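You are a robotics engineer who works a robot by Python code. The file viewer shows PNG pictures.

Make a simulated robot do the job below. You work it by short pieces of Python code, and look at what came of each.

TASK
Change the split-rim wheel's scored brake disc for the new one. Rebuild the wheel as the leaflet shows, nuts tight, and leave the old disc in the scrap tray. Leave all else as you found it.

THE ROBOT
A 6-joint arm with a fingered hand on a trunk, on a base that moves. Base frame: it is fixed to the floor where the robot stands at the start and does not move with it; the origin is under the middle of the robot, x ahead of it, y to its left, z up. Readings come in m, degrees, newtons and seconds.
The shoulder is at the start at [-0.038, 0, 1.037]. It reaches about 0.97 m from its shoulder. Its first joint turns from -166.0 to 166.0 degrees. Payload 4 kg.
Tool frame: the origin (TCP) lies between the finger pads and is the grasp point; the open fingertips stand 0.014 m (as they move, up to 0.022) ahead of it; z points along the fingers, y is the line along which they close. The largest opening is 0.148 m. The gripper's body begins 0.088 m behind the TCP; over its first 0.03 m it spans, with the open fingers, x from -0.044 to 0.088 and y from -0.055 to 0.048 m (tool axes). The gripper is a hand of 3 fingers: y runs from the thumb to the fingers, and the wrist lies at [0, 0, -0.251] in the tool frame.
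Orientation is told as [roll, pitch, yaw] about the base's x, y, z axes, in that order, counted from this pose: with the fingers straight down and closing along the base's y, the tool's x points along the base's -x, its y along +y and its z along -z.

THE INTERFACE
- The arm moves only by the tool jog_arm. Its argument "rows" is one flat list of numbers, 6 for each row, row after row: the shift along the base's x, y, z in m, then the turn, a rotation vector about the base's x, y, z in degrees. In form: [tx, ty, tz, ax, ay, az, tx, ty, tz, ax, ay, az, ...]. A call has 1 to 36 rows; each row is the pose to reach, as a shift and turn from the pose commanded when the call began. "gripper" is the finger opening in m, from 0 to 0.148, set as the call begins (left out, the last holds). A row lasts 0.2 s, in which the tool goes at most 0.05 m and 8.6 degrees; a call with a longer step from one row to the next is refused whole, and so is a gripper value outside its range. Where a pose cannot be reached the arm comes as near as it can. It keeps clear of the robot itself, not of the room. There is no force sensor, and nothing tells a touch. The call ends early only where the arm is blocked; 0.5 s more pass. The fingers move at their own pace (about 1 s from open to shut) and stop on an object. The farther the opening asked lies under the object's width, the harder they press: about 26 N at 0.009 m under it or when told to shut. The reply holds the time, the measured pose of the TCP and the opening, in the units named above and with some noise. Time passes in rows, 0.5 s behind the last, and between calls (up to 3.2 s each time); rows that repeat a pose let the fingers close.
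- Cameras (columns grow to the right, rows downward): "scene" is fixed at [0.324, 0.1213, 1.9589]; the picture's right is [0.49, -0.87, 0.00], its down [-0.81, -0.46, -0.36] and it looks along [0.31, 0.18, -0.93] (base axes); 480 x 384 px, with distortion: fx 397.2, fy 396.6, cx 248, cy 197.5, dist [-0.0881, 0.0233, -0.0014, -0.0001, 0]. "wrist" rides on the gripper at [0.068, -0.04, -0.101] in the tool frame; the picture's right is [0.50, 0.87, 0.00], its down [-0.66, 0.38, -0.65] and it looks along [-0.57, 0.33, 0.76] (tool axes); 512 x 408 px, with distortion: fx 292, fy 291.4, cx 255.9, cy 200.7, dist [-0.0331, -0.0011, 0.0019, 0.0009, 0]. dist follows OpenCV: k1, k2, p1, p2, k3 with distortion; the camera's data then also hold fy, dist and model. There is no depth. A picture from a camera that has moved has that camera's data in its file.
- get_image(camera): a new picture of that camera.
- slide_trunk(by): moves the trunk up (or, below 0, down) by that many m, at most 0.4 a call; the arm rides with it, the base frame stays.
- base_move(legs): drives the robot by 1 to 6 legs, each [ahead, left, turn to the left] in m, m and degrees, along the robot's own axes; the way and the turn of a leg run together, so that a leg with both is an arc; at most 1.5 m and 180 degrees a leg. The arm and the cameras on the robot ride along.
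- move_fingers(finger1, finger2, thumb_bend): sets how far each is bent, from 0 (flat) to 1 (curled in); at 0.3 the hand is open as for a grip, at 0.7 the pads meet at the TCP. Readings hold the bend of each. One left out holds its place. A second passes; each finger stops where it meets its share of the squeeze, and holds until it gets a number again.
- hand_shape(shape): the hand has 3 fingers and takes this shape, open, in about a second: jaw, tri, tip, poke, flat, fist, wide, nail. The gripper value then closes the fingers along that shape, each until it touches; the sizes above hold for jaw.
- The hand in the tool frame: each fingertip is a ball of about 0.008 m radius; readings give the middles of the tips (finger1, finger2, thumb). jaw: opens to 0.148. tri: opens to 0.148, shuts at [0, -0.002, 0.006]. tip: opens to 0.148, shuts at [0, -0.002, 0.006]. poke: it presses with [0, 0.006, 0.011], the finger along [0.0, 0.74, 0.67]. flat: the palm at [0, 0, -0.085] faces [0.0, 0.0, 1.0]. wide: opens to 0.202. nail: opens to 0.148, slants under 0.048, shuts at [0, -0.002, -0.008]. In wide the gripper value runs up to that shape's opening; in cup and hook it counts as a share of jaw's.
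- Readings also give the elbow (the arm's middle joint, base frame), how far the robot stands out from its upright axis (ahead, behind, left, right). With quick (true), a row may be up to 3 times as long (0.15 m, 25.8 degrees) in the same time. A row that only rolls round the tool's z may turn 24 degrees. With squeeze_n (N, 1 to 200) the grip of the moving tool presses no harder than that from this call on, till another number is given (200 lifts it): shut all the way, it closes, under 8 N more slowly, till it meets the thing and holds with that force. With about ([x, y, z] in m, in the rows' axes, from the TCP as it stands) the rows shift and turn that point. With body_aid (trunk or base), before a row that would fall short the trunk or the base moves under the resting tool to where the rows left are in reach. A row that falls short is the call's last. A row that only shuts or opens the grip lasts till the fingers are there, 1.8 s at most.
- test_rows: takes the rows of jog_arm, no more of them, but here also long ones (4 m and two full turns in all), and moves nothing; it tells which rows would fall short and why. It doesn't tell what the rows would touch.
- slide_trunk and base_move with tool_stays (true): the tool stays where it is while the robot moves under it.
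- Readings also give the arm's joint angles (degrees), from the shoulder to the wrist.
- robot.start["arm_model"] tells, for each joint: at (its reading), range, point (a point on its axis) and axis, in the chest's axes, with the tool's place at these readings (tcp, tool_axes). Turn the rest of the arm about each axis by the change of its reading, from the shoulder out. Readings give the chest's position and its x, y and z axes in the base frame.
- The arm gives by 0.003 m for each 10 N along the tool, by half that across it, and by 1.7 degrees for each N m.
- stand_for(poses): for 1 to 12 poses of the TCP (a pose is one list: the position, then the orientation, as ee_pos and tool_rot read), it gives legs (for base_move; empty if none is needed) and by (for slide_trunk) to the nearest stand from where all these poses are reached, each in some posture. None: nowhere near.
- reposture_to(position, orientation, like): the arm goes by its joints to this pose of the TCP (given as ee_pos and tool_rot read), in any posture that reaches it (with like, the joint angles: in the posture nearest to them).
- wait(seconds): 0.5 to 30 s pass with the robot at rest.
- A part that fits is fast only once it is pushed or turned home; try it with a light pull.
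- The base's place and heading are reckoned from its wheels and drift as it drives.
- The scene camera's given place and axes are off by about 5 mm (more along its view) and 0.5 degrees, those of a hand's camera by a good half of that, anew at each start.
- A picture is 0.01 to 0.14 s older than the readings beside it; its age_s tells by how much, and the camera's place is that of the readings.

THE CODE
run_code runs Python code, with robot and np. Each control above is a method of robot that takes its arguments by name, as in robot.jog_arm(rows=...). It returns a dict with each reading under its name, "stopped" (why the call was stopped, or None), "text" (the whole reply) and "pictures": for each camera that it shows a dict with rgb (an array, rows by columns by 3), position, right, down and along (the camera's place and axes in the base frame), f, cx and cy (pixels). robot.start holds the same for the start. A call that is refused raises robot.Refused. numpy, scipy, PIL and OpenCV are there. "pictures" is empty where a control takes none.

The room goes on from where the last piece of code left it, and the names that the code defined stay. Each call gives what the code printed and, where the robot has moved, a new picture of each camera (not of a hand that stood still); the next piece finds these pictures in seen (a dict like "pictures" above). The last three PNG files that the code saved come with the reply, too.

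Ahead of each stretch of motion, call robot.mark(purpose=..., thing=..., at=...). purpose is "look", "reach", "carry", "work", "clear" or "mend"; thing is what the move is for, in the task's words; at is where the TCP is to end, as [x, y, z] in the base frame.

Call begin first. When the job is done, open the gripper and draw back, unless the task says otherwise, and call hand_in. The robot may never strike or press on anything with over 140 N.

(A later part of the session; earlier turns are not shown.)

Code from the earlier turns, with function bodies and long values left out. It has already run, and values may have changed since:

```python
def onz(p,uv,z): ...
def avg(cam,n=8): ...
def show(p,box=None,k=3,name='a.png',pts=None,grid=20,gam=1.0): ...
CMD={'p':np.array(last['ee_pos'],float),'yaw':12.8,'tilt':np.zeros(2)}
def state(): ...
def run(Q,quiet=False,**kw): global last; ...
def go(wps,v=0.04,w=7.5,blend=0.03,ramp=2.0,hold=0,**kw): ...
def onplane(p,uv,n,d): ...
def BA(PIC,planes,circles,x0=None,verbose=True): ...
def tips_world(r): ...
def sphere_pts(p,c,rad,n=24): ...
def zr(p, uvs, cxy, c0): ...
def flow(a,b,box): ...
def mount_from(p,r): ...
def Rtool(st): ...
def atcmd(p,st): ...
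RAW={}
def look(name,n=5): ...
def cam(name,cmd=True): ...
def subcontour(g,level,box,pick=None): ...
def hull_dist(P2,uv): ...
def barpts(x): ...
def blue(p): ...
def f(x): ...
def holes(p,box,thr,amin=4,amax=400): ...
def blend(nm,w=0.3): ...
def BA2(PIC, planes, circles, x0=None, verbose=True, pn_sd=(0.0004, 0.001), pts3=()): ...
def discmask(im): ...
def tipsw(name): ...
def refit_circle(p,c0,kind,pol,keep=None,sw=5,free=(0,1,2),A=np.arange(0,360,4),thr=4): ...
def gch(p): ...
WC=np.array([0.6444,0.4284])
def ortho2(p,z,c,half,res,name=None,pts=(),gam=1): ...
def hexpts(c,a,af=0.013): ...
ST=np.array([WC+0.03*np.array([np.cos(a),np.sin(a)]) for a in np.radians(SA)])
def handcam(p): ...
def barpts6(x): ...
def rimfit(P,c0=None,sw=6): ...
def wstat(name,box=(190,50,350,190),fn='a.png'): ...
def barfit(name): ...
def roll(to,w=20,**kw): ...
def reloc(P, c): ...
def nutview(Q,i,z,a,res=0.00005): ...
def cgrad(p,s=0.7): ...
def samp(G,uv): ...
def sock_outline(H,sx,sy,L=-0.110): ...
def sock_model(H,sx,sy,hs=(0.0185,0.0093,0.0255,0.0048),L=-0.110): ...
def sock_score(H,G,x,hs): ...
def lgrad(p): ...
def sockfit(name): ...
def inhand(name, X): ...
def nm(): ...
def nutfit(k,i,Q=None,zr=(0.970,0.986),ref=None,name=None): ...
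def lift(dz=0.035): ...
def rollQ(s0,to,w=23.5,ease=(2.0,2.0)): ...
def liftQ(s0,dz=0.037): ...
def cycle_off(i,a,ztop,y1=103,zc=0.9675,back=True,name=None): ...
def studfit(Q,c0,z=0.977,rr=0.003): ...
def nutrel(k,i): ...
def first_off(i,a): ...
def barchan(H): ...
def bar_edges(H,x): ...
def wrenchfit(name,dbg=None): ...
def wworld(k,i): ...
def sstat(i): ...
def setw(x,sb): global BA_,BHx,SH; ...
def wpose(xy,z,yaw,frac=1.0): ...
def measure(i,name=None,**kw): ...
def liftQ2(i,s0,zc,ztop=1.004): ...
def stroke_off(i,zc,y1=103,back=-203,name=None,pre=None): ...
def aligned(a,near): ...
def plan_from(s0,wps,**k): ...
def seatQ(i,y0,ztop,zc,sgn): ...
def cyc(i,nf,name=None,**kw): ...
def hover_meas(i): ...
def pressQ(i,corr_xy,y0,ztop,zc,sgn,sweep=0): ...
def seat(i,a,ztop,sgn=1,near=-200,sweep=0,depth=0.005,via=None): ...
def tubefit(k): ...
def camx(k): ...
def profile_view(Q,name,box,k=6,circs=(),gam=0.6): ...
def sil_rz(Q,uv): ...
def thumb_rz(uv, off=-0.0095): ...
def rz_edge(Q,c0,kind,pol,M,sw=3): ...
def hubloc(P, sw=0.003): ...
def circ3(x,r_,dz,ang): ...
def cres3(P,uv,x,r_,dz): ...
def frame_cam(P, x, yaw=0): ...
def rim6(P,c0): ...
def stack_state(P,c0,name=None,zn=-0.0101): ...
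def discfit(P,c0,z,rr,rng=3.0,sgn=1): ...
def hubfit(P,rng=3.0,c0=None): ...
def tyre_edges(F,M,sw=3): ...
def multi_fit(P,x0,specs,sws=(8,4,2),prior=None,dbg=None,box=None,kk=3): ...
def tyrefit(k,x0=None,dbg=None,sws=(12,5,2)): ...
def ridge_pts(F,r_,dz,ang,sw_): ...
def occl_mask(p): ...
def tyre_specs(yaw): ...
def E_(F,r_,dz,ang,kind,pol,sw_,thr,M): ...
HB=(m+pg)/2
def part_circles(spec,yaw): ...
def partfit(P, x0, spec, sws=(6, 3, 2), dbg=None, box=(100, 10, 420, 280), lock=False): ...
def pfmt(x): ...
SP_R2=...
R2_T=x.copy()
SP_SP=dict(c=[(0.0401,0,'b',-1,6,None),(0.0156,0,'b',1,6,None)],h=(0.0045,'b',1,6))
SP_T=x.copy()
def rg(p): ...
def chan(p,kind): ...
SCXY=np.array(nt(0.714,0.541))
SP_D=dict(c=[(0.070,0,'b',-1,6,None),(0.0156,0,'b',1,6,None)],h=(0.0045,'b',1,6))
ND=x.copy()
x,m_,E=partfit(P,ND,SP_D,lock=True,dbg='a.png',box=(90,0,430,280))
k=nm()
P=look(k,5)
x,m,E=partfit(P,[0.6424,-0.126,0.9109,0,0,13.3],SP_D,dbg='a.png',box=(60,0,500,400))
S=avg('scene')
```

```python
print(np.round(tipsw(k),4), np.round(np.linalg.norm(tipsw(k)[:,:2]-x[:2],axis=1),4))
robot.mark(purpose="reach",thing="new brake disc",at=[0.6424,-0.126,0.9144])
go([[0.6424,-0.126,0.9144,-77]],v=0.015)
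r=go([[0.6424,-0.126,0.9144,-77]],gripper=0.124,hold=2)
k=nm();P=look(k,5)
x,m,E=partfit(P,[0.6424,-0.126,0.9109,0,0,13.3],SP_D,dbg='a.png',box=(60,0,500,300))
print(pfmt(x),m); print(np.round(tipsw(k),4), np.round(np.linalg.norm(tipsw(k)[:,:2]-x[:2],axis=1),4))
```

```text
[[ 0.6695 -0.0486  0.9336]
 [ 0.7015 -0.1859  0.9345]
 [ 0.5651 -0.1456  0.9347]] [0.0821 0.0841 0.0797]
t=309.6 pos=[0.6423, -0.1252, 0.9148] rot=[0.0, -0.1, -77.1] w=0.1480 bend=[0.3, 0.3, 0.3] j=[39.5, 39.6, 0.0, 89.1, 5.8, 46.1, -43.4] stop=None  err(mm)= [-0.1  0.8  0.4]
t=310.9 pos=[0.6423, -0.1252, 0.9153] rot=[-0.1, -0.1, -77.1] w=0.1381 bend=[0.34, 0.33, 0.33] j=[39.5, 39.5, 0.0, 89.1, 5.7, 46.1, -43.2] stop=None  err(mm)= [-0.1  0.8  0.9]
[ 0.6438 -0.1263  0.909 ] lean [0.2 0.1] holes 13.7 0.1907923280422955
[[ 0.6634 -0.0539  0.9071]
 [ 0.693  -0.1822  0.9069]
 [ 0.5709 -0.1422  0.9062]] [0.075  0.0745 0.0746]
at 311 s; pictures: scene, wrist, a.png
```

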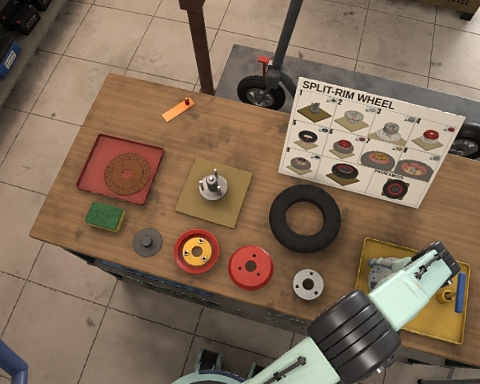

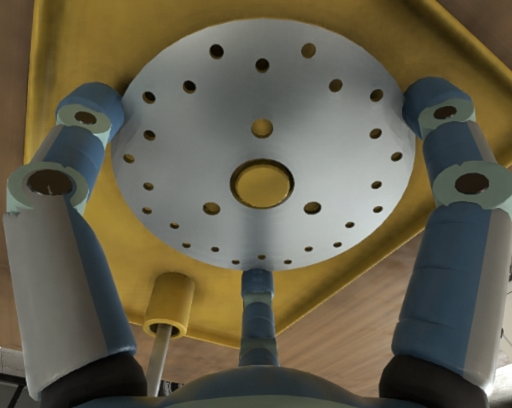

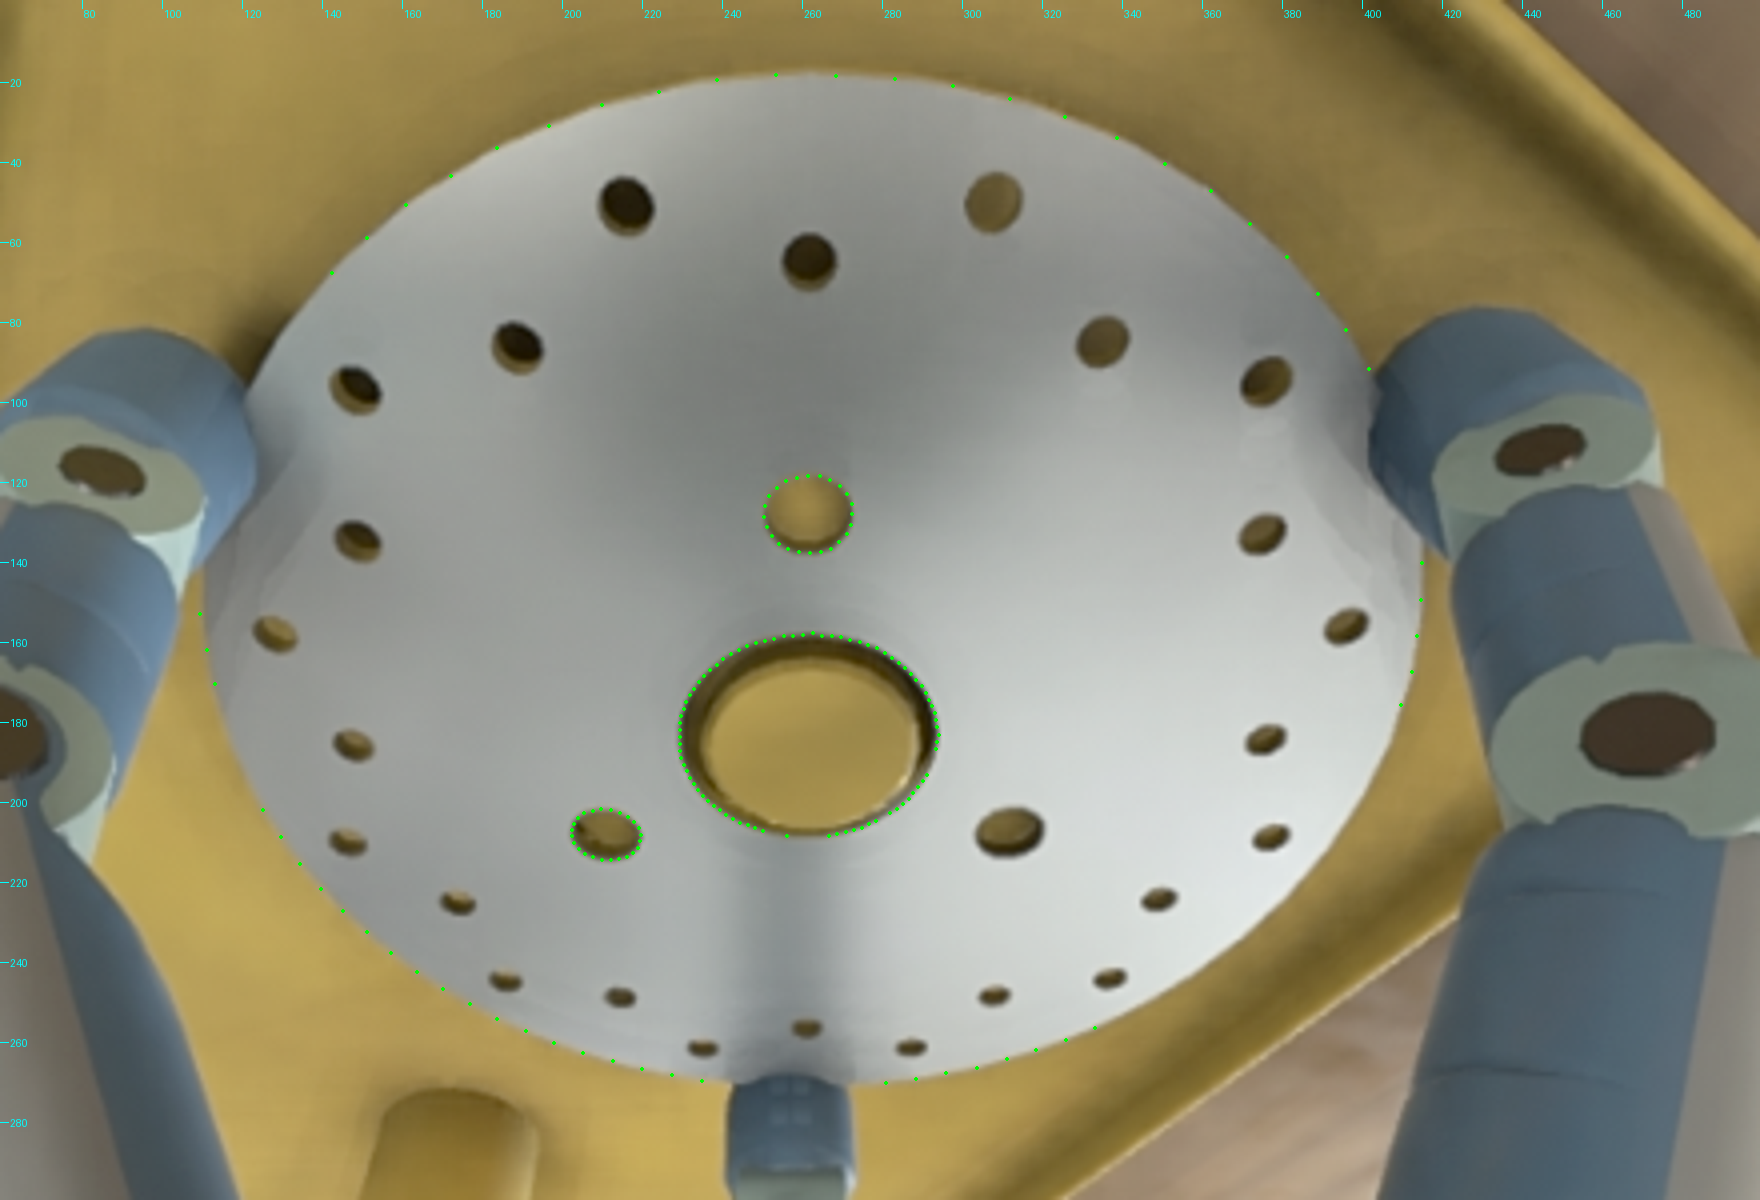

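```python
offD=x[:2]-state()[:2]
tgt=np.array(HB[:2])-offD
print(HB,offD,tgt)
robot.mark(purpose="carry",thing="new brake disc",at=[tgt[0],tgt[1],0.929])
go([[0.6424,-0.126,0.95,-77],[0.643,-0.02,1.025,-77.5],[tgt[0],tgt[1],1.025,-79.2],[tgt[0],tgt[1],0.996,-79.2]],v=0.04,blend=0.02,ramp=3,hold=1)
k=nm();P=look(k,6)
s=state()
x,m,E=partfit(P,[s[0]+offD[0],s[1]+offD[1],s[2]-0.0054,0,0,11.2],SP_D,dbg='a.png',box=(160,90,360,260))
print(pfmt(x),m, np.round(x[:3]-s[:3],4))
show(P,(190,100,330,230),10,'b.png',gam=0.7)
```

```text
[0.6447 0.4293] [ 0.0014 -0.0003] [0.6433 0.4296]
t=315.1 pos=[0.6425, 0.4293, 0.994] rot=[0.1, -0.1, -79.5] w=0.1376 bend=[0.34, 0.33, 0.34] j=[-18.6, 35.2, 0.0, 79.8, -2.6, 58.5, 22.1] stop=None  err(mm)= [-0.8 -0.3 -2. ]
[0.6457 0.429  0.9898] lean [ 0.1 -0.1] holes 11.4 0.10499641095451046 [ 0.0024 -0.0006 -0.0062]
at 315 s; pictures: scene, wrist, a.png, b.png
```

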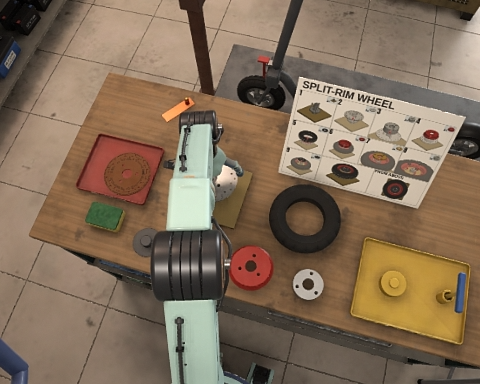

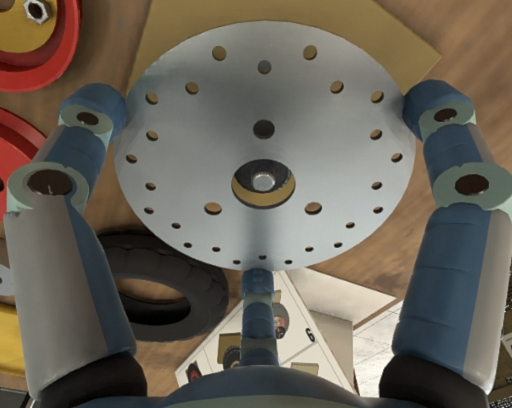

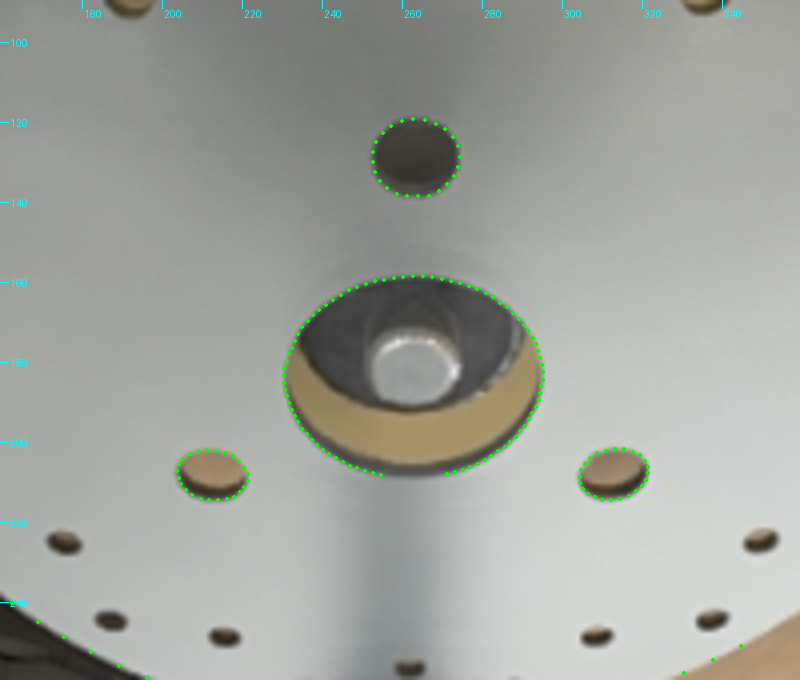

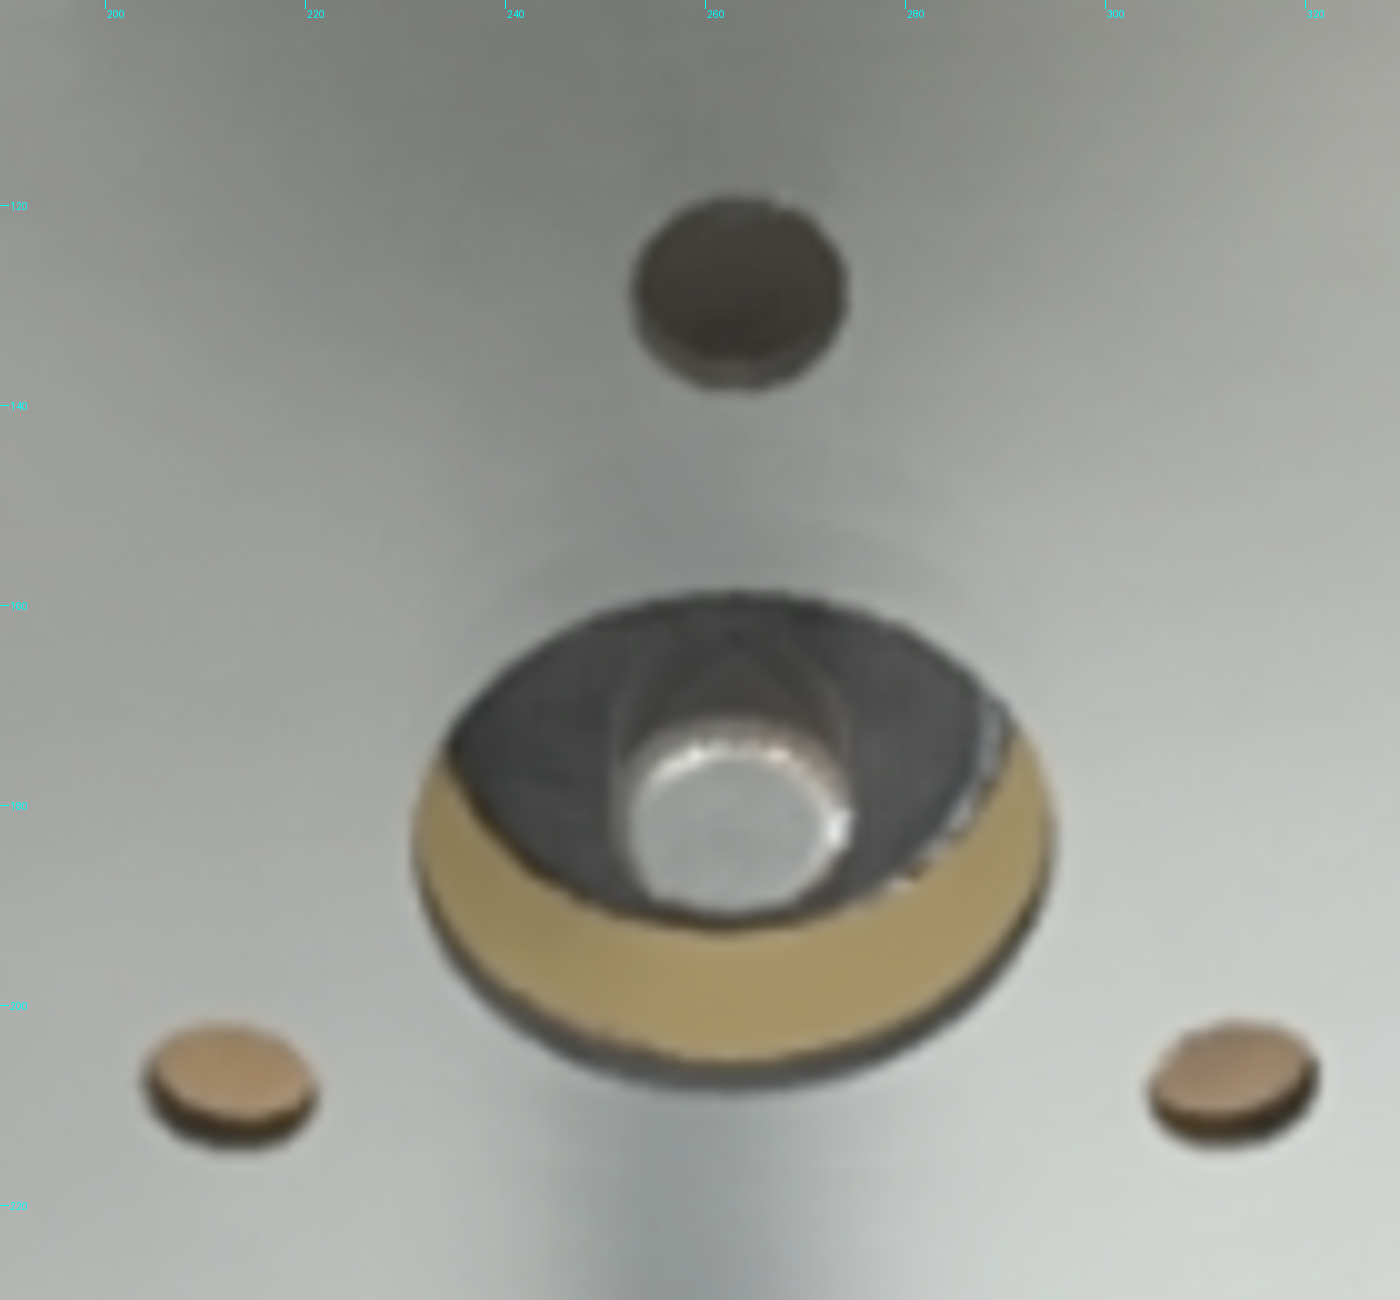

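```python
Pm=cam(k,False)
print('meas-cmd cam',np.round((np.array(Pm['position'])-P['position'])*1000,2))
xm,_,_=partfit(Pm,x,SP_D); print('disc (meas)',pfmt(xm))
for PP in (P,Pm):
    print('peg',np.round(discfit(PP,WC,0.9862,0.005,3.0),4), np.round(onz(PP,[263.2,182],0.9862),4))
```

```text
meas-cmd cam [-2.15  0.04 -1.45]
disc (meas) [0.6438 0.4289 0.9886] lean [ 0.1 -0.3] holes 11.2
peg [0.6464 0.4289] [[0.6463 0.4288 0.9862]]
peg [0.6438 0.4294] [[0.6437 0.4294 0.9862]]
at 315 s; pictures: none, as the robot has not moved
```

```python
tg=tgt+np.array([0.0003,0.0003])
go([[tg[0],tg[1],0.983,-79.2]],v=0.005,hold=0)
k=nm();P=look(k,5);s=state()
x2,m,E=partfit(P,x+np.r_[s[:3]-RAW[list(RAW)[-2]]['st'][:3],0,0,0],SP_D)
print(pfmt(x2),m, np.round(x2[:3]-s[:3],4), np.round((np.array(cam(k,False)['position'])-P['position'])*1000,1))
show(P,(190,100,330,230),8,'b.png',gam=0.7)
```

```text
t=316.4 pos=[0.6439, 0.4286, 0.9827] rot=[0.0, -0.1, -79.5] w=0.1376 bend=[0.34, 0.33, 0.34] j=[-18.6, 36.3, 0.0, 80.0, -2.6, 57.3, 22.1] stop=None  err(mm)= [ 0.3 -1.3 -0.3]
[0.6458 0.4292 0.9769] lean [ 0.1 -0.1] holes 11.3 0.10217097145904155 [ 0.0023 -0.0007 -0.0061] [-0.5  0.9 -0.8]
at 316 s; pictures: scene, wrist, b.png
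```

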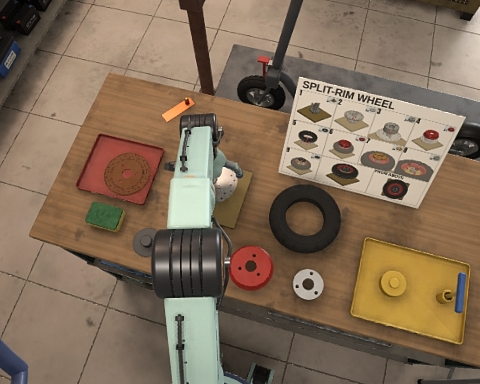

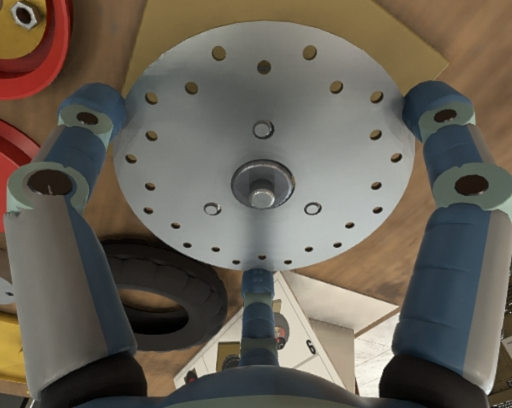

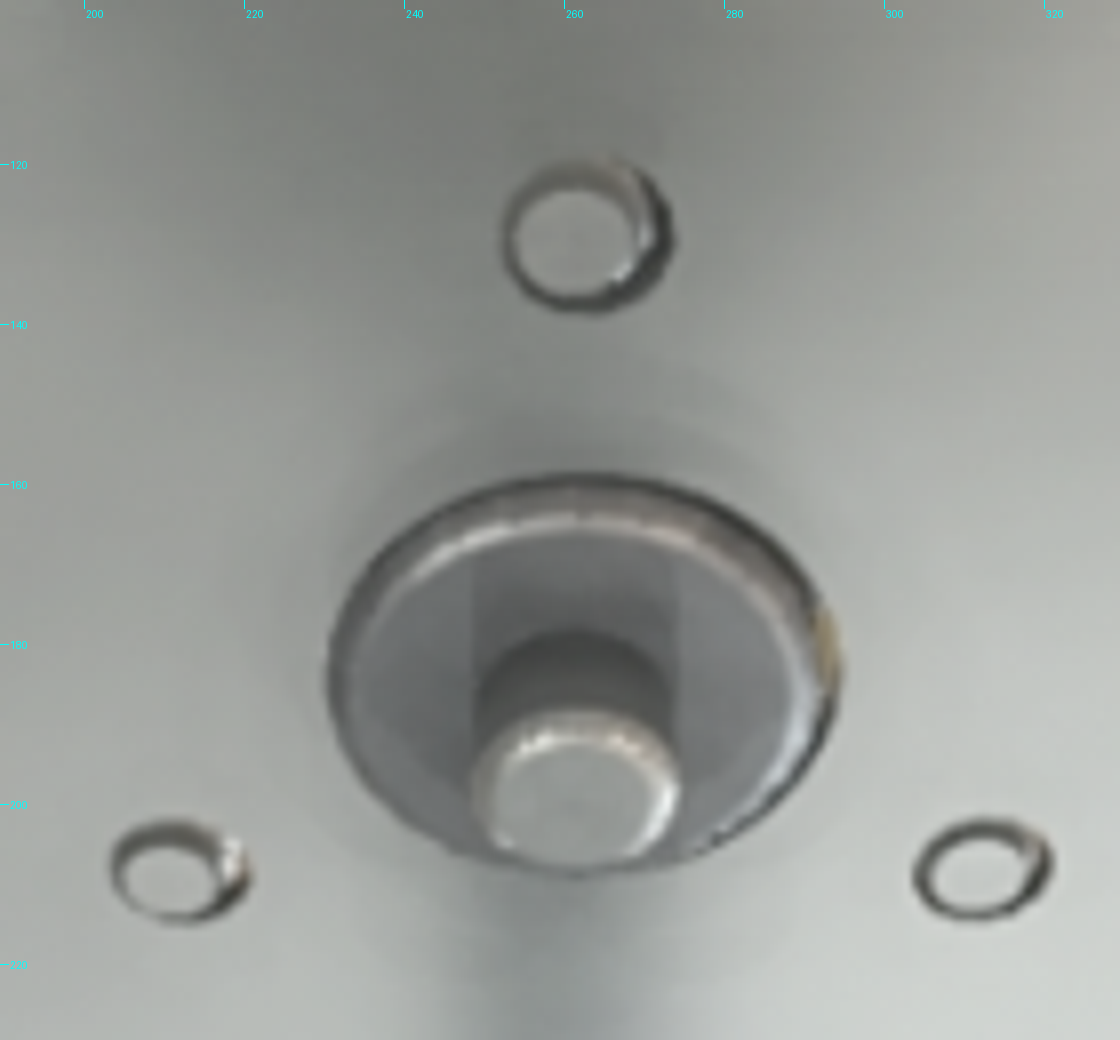

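```python
go([[tgt[0],tgt[1],0.930,-79.2]],v=0.015,hold=0)
k=nm();P=look(k,6);s=state()
x3,m,E=partfit(P,np.r_[s[:3]+[0.0023,-0.0007,-0.0061],0,0,11.3],SP_D)
print(pfmt(x3),m, np.round(x3[:3]-s[:3],4), np.round((np.array(cam(k,False)['position'])-P['position'])*1000,1))
hubfit(P); hubfit(cam(k,False))
```

```text
t=317.6 pos=[0.6427, 0.4283, 0.9336] rot=[0.1, 0.0, -79.5] w=0.1376 bend=[0.34, 0.33, 0.34] j=[-18.4, 40.2, 0.0, 81.8, -2.8, 51.5, 22.2] stop=None  err(mm)= [-0.6 -1.3  3.6]
[0.6456 0.4291 0.9242] lean [-0.   0.1] holes 11.5 0.11529713286042528 [ 0.0023 -0.0005 -0.0058] [-0.3 -1.5  2.4]
hub: studs off [-1.2  2.9] peg off [-0.5  3.2] r [29.  29.3 29.5] ang [12.1 11.3 12.3]
hub: studs off [ 0.8 -1.3] peg off [ 1.4 -0.4] r [30.3 30.3 30.4] ang [11.7 11.3 11.4]
at 318 s; pictures: scene, wrist
```

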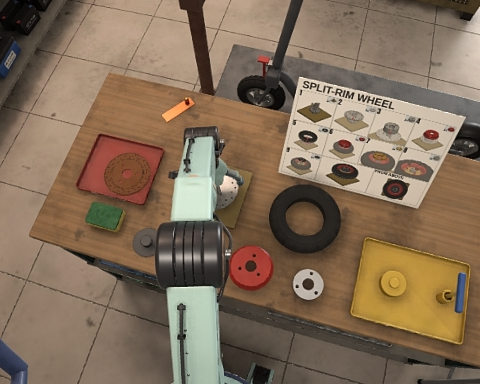

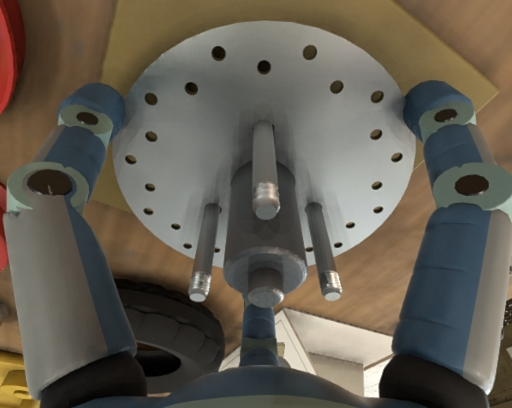

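```python
ks=list(RAW)
for q in ks[-32:]: print(q,np.round(RAW[q]['st'],4),round(RAW[q]['r'].get('gripper',RAW[q]['r'].get('opening',-1)),4) if not isinstance(RAW[q]['r'].get('gripper'),dict) else '')
print(RAW[k]['r'].keys())
```

```text
W160 [  0.6344   0.4284   1.05   -78.8      0.       0.    ] -1
W161 [  0.6452   0.4297   0.9765 -78.8      0.       0.    ] -1
W162 [  0.6452   0.4297   0.9765 -78.8      0.       0.    ] -1
W163 [  0.6452   0.4297   0.989  -78.8      0.       0.    ] -1
W164 [  0.6721   0.5087   0.9765 -18.8      0.       0.    ] -1
W165 [  0.6721   0.5087   0.9755 -18.8      0.       0.    ] -1
W166 [  0.6721   0.5087   0.991  -18.8      0.       0.    ] -1
W167 [  0.6721   0.5087   1.052  -18.8      0.       0.    ] -1
W168 [  0.7257   0.2477   0.9387 -18.8     -2.4      0.3   ] -1
W169 [  0.7257   0.2477   0.9177 -18.8     -2.4      0.3   ] -1
W170 [  0.7257   0.2477   0.9207 -18.8     -2.4      0.3   ] -1
W171 [  0.6452   0.4297   1.005  -78.8      0.       0.    ] -1
W172 [  0.6447   0.4293   0.9595 -78.8      0.       0.    ] -1
W173 [  0.6459   0.429    1.02   -78.8      0.       0.    ] -1
W174 [  0.5054   0.2304   0.9035 -78.8      0.       0.    ] -1
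W175 [  0.6447   0.4293   1.005  -78.8      0.       0.    ] -1
W176 [  0.6459   0.4295   0.9515 -78.8      0.       0.    ] -1
W177 [  0.6459   0.4295   0.9515 -78.8      0.       0.    ] -1
W178 [  0.6461   0.4295   1.026  -78.8      0.       0.    ] -1
W179 [  0.5321   0.0744   0.9024 -78.8      0.       0.    ] -1
W180 [  0.6447   0.4293   0.965  -78.8      0.       0.    ] -1
W181 [  0.6447   0.429    0.9279 -78.8      0.       0.    ] -1
W182 [  0.6447   0.429    0.9273 -78.8      0.       0.    ] -1
W183 [  0.6455   0.429    1.012  -78.8      0.       0.    ] -1
W184 [  0.5703   0.6906   0.93   -32.       0.7918  -0.6108] -1
W185 [  0.5703   0.6906   0.8975 -32.       0.7918  -0.6108] -1
W186 [  0.6449  -0.1267   0.94   -77.       0.       0.    ] -1
W187 [  0.6449  -0.1267   0.94   -77.       0.       0.    ] -1
W188 [  0.6424  -0.126    0.9144 -77.       0.       0.    ] -1
W189 [  0.6433   0.4296   0.996  -79.2      0.       0.    ] -1
W190 [  0.6436   0.4299   0.983  -79.2      0.       0.    ] -1
W191 [  0.6433   0.4296   0.93   -79.2      0.       0.    ] -1
dict_keys(['stopped', 'text', 'time_s', 'ee_pos', 'tool_rot', 'gripper_width', 'shape', 'bend', 'fingertips', 'joint angles', 'elbow', "joints allow a turn about the tool's z of", 'trunk travel left (down, up)', 'robot x, y, heading', 'stands out', 'chest position', 'chest axes'])
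at 318 s; pictures: none, as the robot has not moved
```

```python
def studdepth(k,x0,spec):
    P=cam(k);x,m,E=partfit(P,x0,spec)
    best=None
    for z in np.arange(0.970,0.984,0.001):
        X=np.array([discfit(P,ST[i]+(x[:2]-WC),z,0.003,3.5) for i in range(3)])
        r=np.linalg.norm(X-X.mean(0),axis=1).mean()
        if best is None or abs(r-0.03)<best[0]: best=(abs(r-0.03),z,r,X.mean(0))
    zc=P['position'][2];z=zc-(zc-best[1])*0.03/best[2]
    print(k,pfmt(x),'stud top',round(z,4),'above face',round((z-x[2])*1000,1),'stud mean-centre',np.round((best[3]-x[:2])*1000,1))
studdepth('W180',[0.6447,0.429,0.9245,0,0,11.2],SP_D)
studdepth('W181',[0.6447,0.429,0.9245,0,0,11.2],SP_D)
studdepth('W191',x3,SP_D)
for q in ('W181','W191'): show(cam(q),(120,10,420,320),3,q+'.png')
```

```text
W180 [0.6452 0.4282 0.9213] lean [1.1 0.5] holes 11.4 stud top 0.9769 above face 55.6 stud mean-centre [-1.4  1.4]
W181 [0.6448 0.4269 0.9227] lean [ 0.1 -0.2] holes 11.3 stud top 0.9799 above face 57.2 stud mean-centre [-3.6  3.7]
W191 [0.6456 0.4291 0.9242] lean [-0.   0.1] holes 11.5 stud top 0.9751 above face 50.8 stud mean-centre [-0.5  0.3]
at 318 s; pictures: W181.png, W191.png
```

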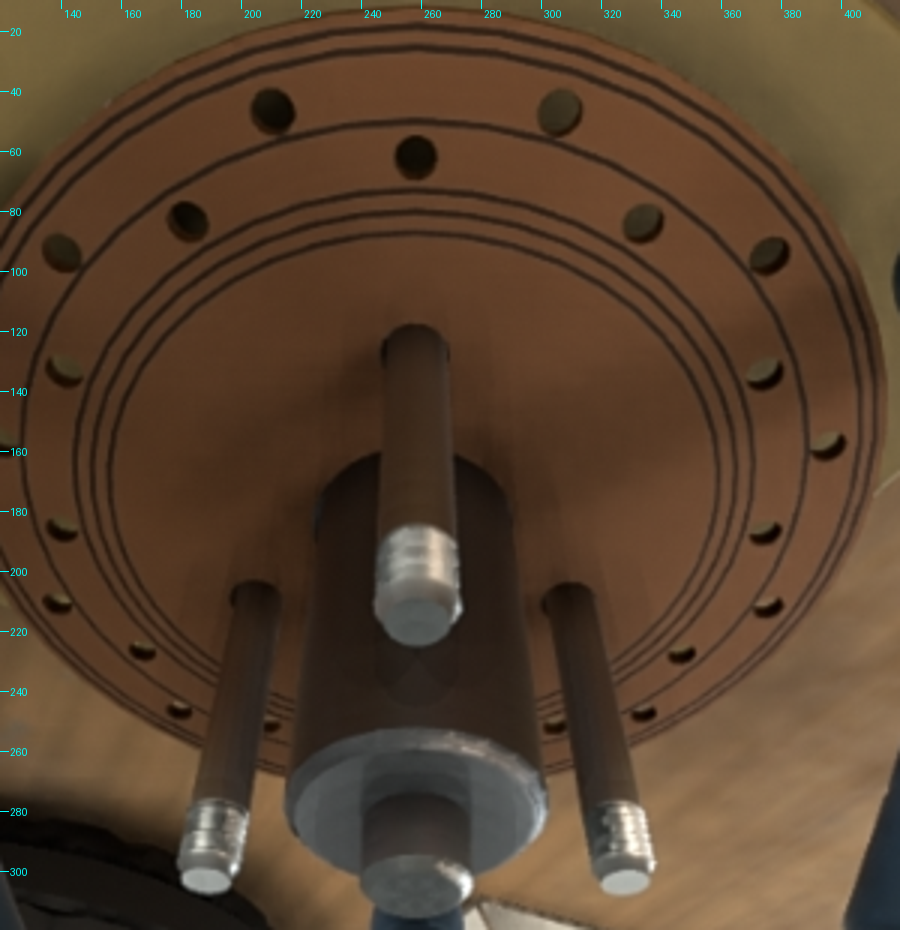

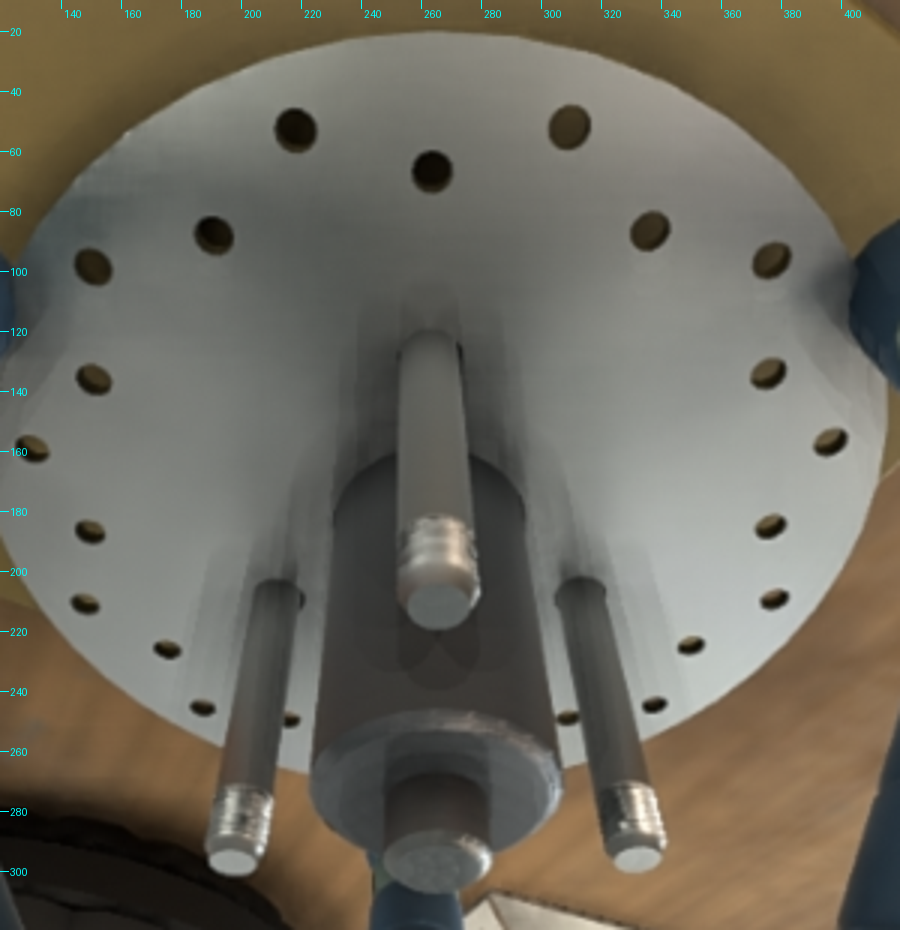

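```python
robot.mark(purpose="clear",thing="new brake disc",at=[tgt[0],tgt[1],1.0])
s=state()
Q=np.r_[[s+[0,0,0.002,0,0,0]]*2, plan_from(s+[0,0,0.002,0,0,0],[[s[0],s[1],1.01,-79.2]],v=0.03)] if False else None
print(SP_T,R2_T)
```

```text
[ 0.5318  0.0736  0.9101  0.0045 -0.0013 10.0344] [ 0.503   0.2305  0.9054  0.0097  0.0029 10.8758]
at 318 s; pictures: none, as the robot has not moved
```

```python
s=state();s1=s+[0,0,0.002,0,0,0]
robot.mark(purpose="clear",thing="new brake disc",at=[s[0],s[1],1.015])
run(np.r_[[s1]*2,plan_from(s1,[[s[0],s[1],1.015,-79.0]],v=0.035,ramp=1.5)],gripper=0.148,quiet=True)
robot.mark(purpose="reach",thing="spacer",at=[SP_T[0],SP_T[1],0.9035])
go([[0.60,0.29,1.02,-78.8],[SP_T[0],SP_T[1],0.975,-78.8],[SP_T[0],SP_T[1],0.935,-78.8]],v=0.045,blend=0.04,ramp=2.5,gripper=0.102,hold=0)
k=nm();P=look(k,5)
x,m,E=partfit(P,SP_T,SP_SP,dbg='a.png')
print(pfmt(x),m); print(np.round(tipsw(k),4), np.round(np.linalg.norm(tipsw(k)[:,:2]-x[:2],axis=1),4))
```

```text
t=321.8 pos=[0.5338, 0.075, 0.9348] rot=[-0.2, -0.1, -78.9] w=0.1018 bend=[0.43, 0.43, 0.43] j=[20.4, 18.5, 0.0, 124.0, 4.2, 31.4, -22.2] stop=None  err(mm)= [ 2.   1.4 -0.2]
[0.5304 0.0733 0.9096] lean [ 0.1 -0.2] holes 10.1 0.10291790312002322
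[[0.5498 0.1294 0.9286]
 [0.5702 0.0296 0.9292]
 [0.4738 0.0624 0.93  ]] [0.0594 0.0591 0.0576]
at 322 s; pictures: scene, wrist, a.png
```

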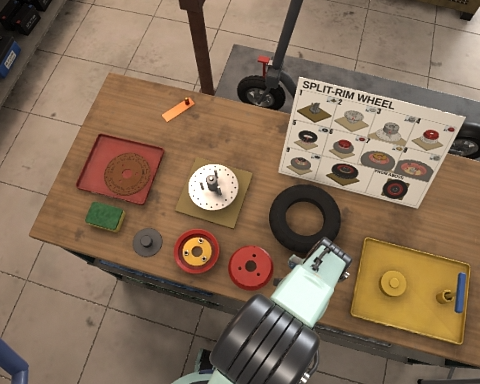

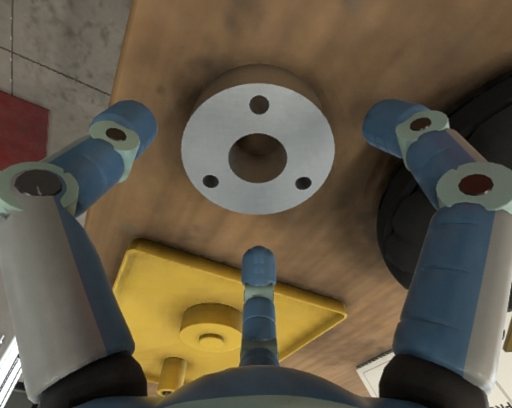

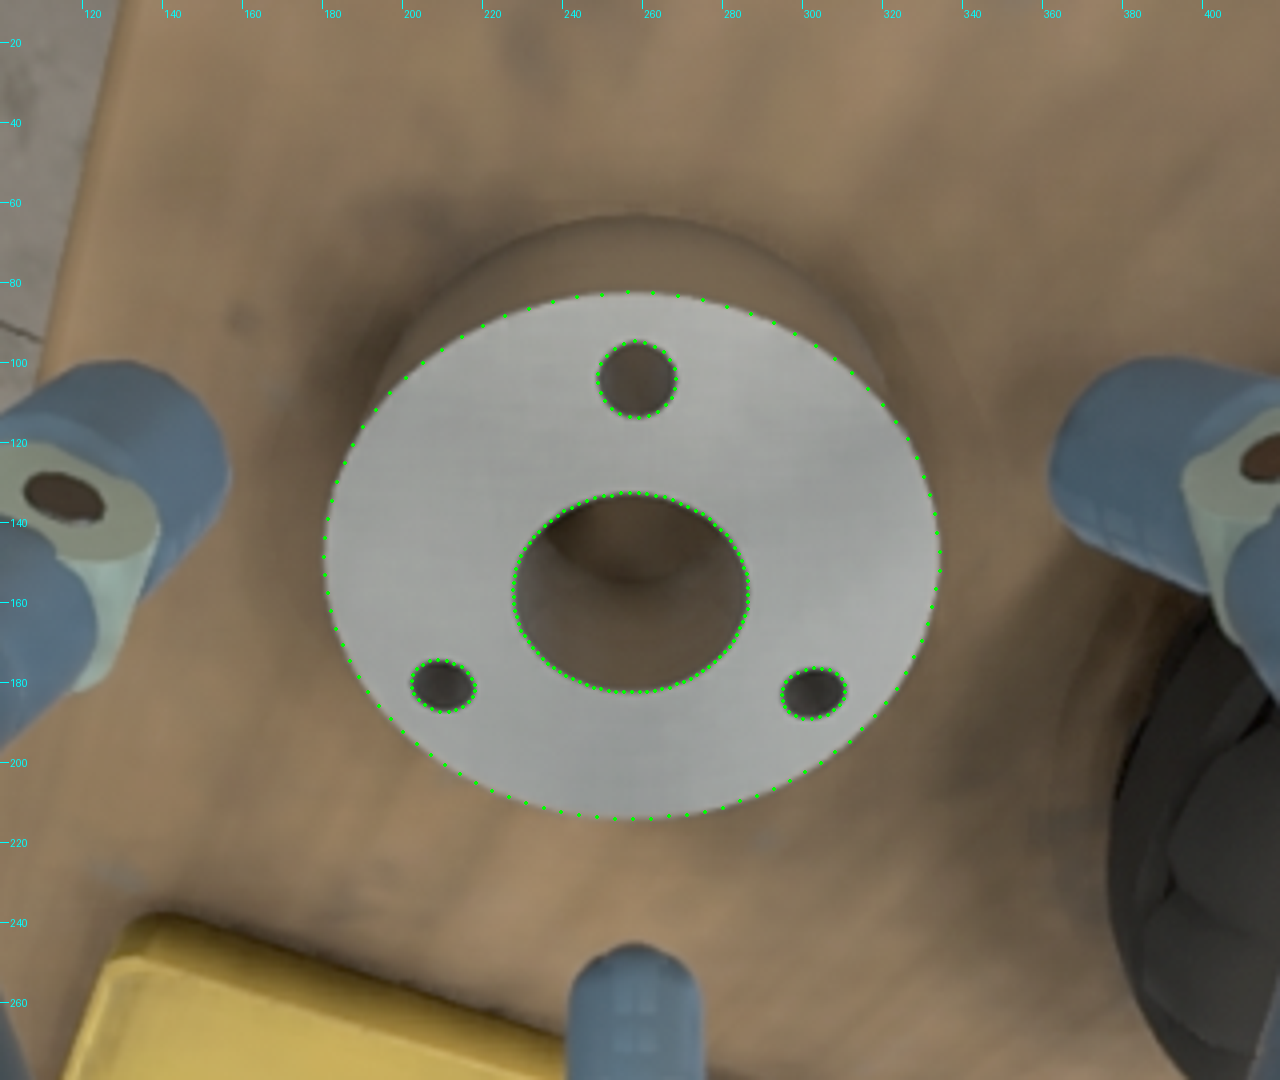

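```python
HB2=np.array([0.6455,0.4289])
go([[x[0]+0.0003,x[1]+0.0002,0.9035,-78.8]],v=0.018,quiet=True)
s=state();run([s]*3,gripper=0.066)
k=nm();P=look(k,5)
x,m,E=partfit(P,x,SP_SP,dbg='a.png')
print(pfmt(x),m,np.round(x[:3]-s[:3],4)); print(np.round(tipsw(k),4), np.round(np.linalg.norm(tipsw(k)[:,:2]-x[:2],axis=1),4))
```

```text
t=324.4 pos=[0.5311, 0.0741, 0.9035] rot=[-0.1, -0.1, -78.9] w=0.0729 bend=[0.5, 0.5, 0.5] j=[20.3, 22.5, 0.0, 124.9, 4.9, 26.4, -22.8] stop=None  err(mm)= [0.4 0.6 0. ]
[0.5316 0.0732 0.9094] lean [ 0.2 -0. ] holes 9.9 0.10346331382645249 [ 0.0009 -0.0002  0.0059]
[[0.5449 0.1156 0.8979]
 [0.5591 0.0392 0.8979]
 [0.4877 0.0652 0.8971]] [0.0444 0.0437 0.0446]
at 324 s; pictures: scene, wrist, a.png
```

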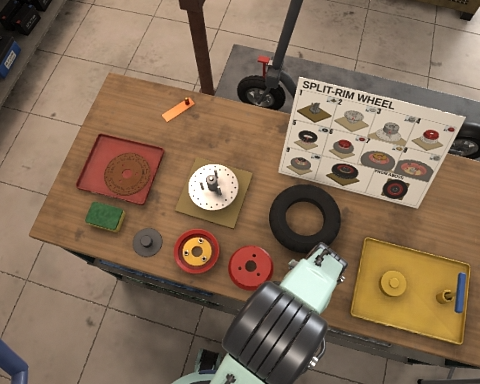

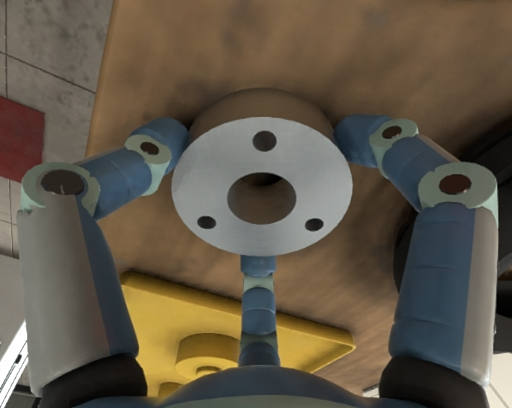

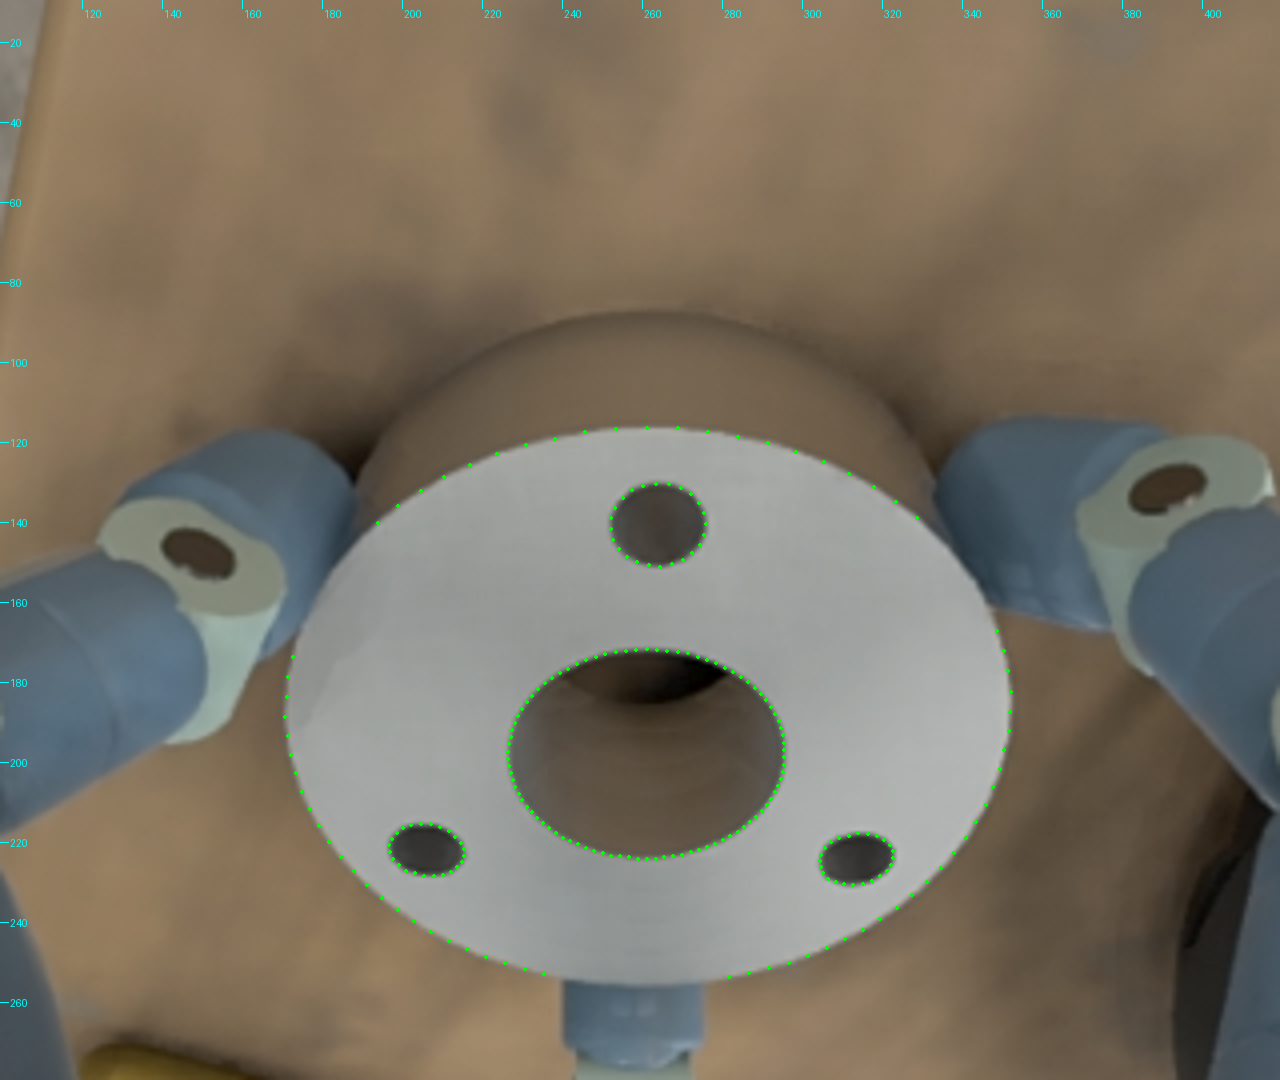

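```python
offS=x[:3]-s[:3]; yS=-78.8+(11.3-x[5]); tgt=HB2-offS[:2]-[0.0003,0]
robot.mark(purpose="carry",thing="spacer",at=[tgt[0],tgt[1],0.950])
go([[s[0],s[1],0.955,-78.8],[0.59,0.25,1.035,yS],[tgt[0],tgt[1],1.035,yS],[tgt[0],tgt[1],1.007,yS]],v=0.04,blend=0.02,ramp=3,hold=1)
k=nm();P=look(k,8);s=state()
x,m,E=partfit(P,np.r_[s[:3]+offS,0,0,11.3],SP_SP,dbg='a.png')
print(pfmt(x),m,np.round(x[:3]-s[:3],4))
```

```text
t=327.8 pos=[0.6423, 0.4309, 1.0061] rot=[-0.1, -0.2, -77.4] w=0.0730 bend=[0.5, 0.5, 0.5] j=[-18.7, 34.6, 0.0, 78.7, -2.7, 60.5, 20.2] stop=None  err(mm)= [-2.   1.8 -0.9]
[0.646  0.4291 1.0126] lean [-0.1  0.4] holes 11.1 0.10429284558714022 [ 0.0017 -0.0001  0.0056]
at 328 s; pictures: scene, wrist, a.png
```

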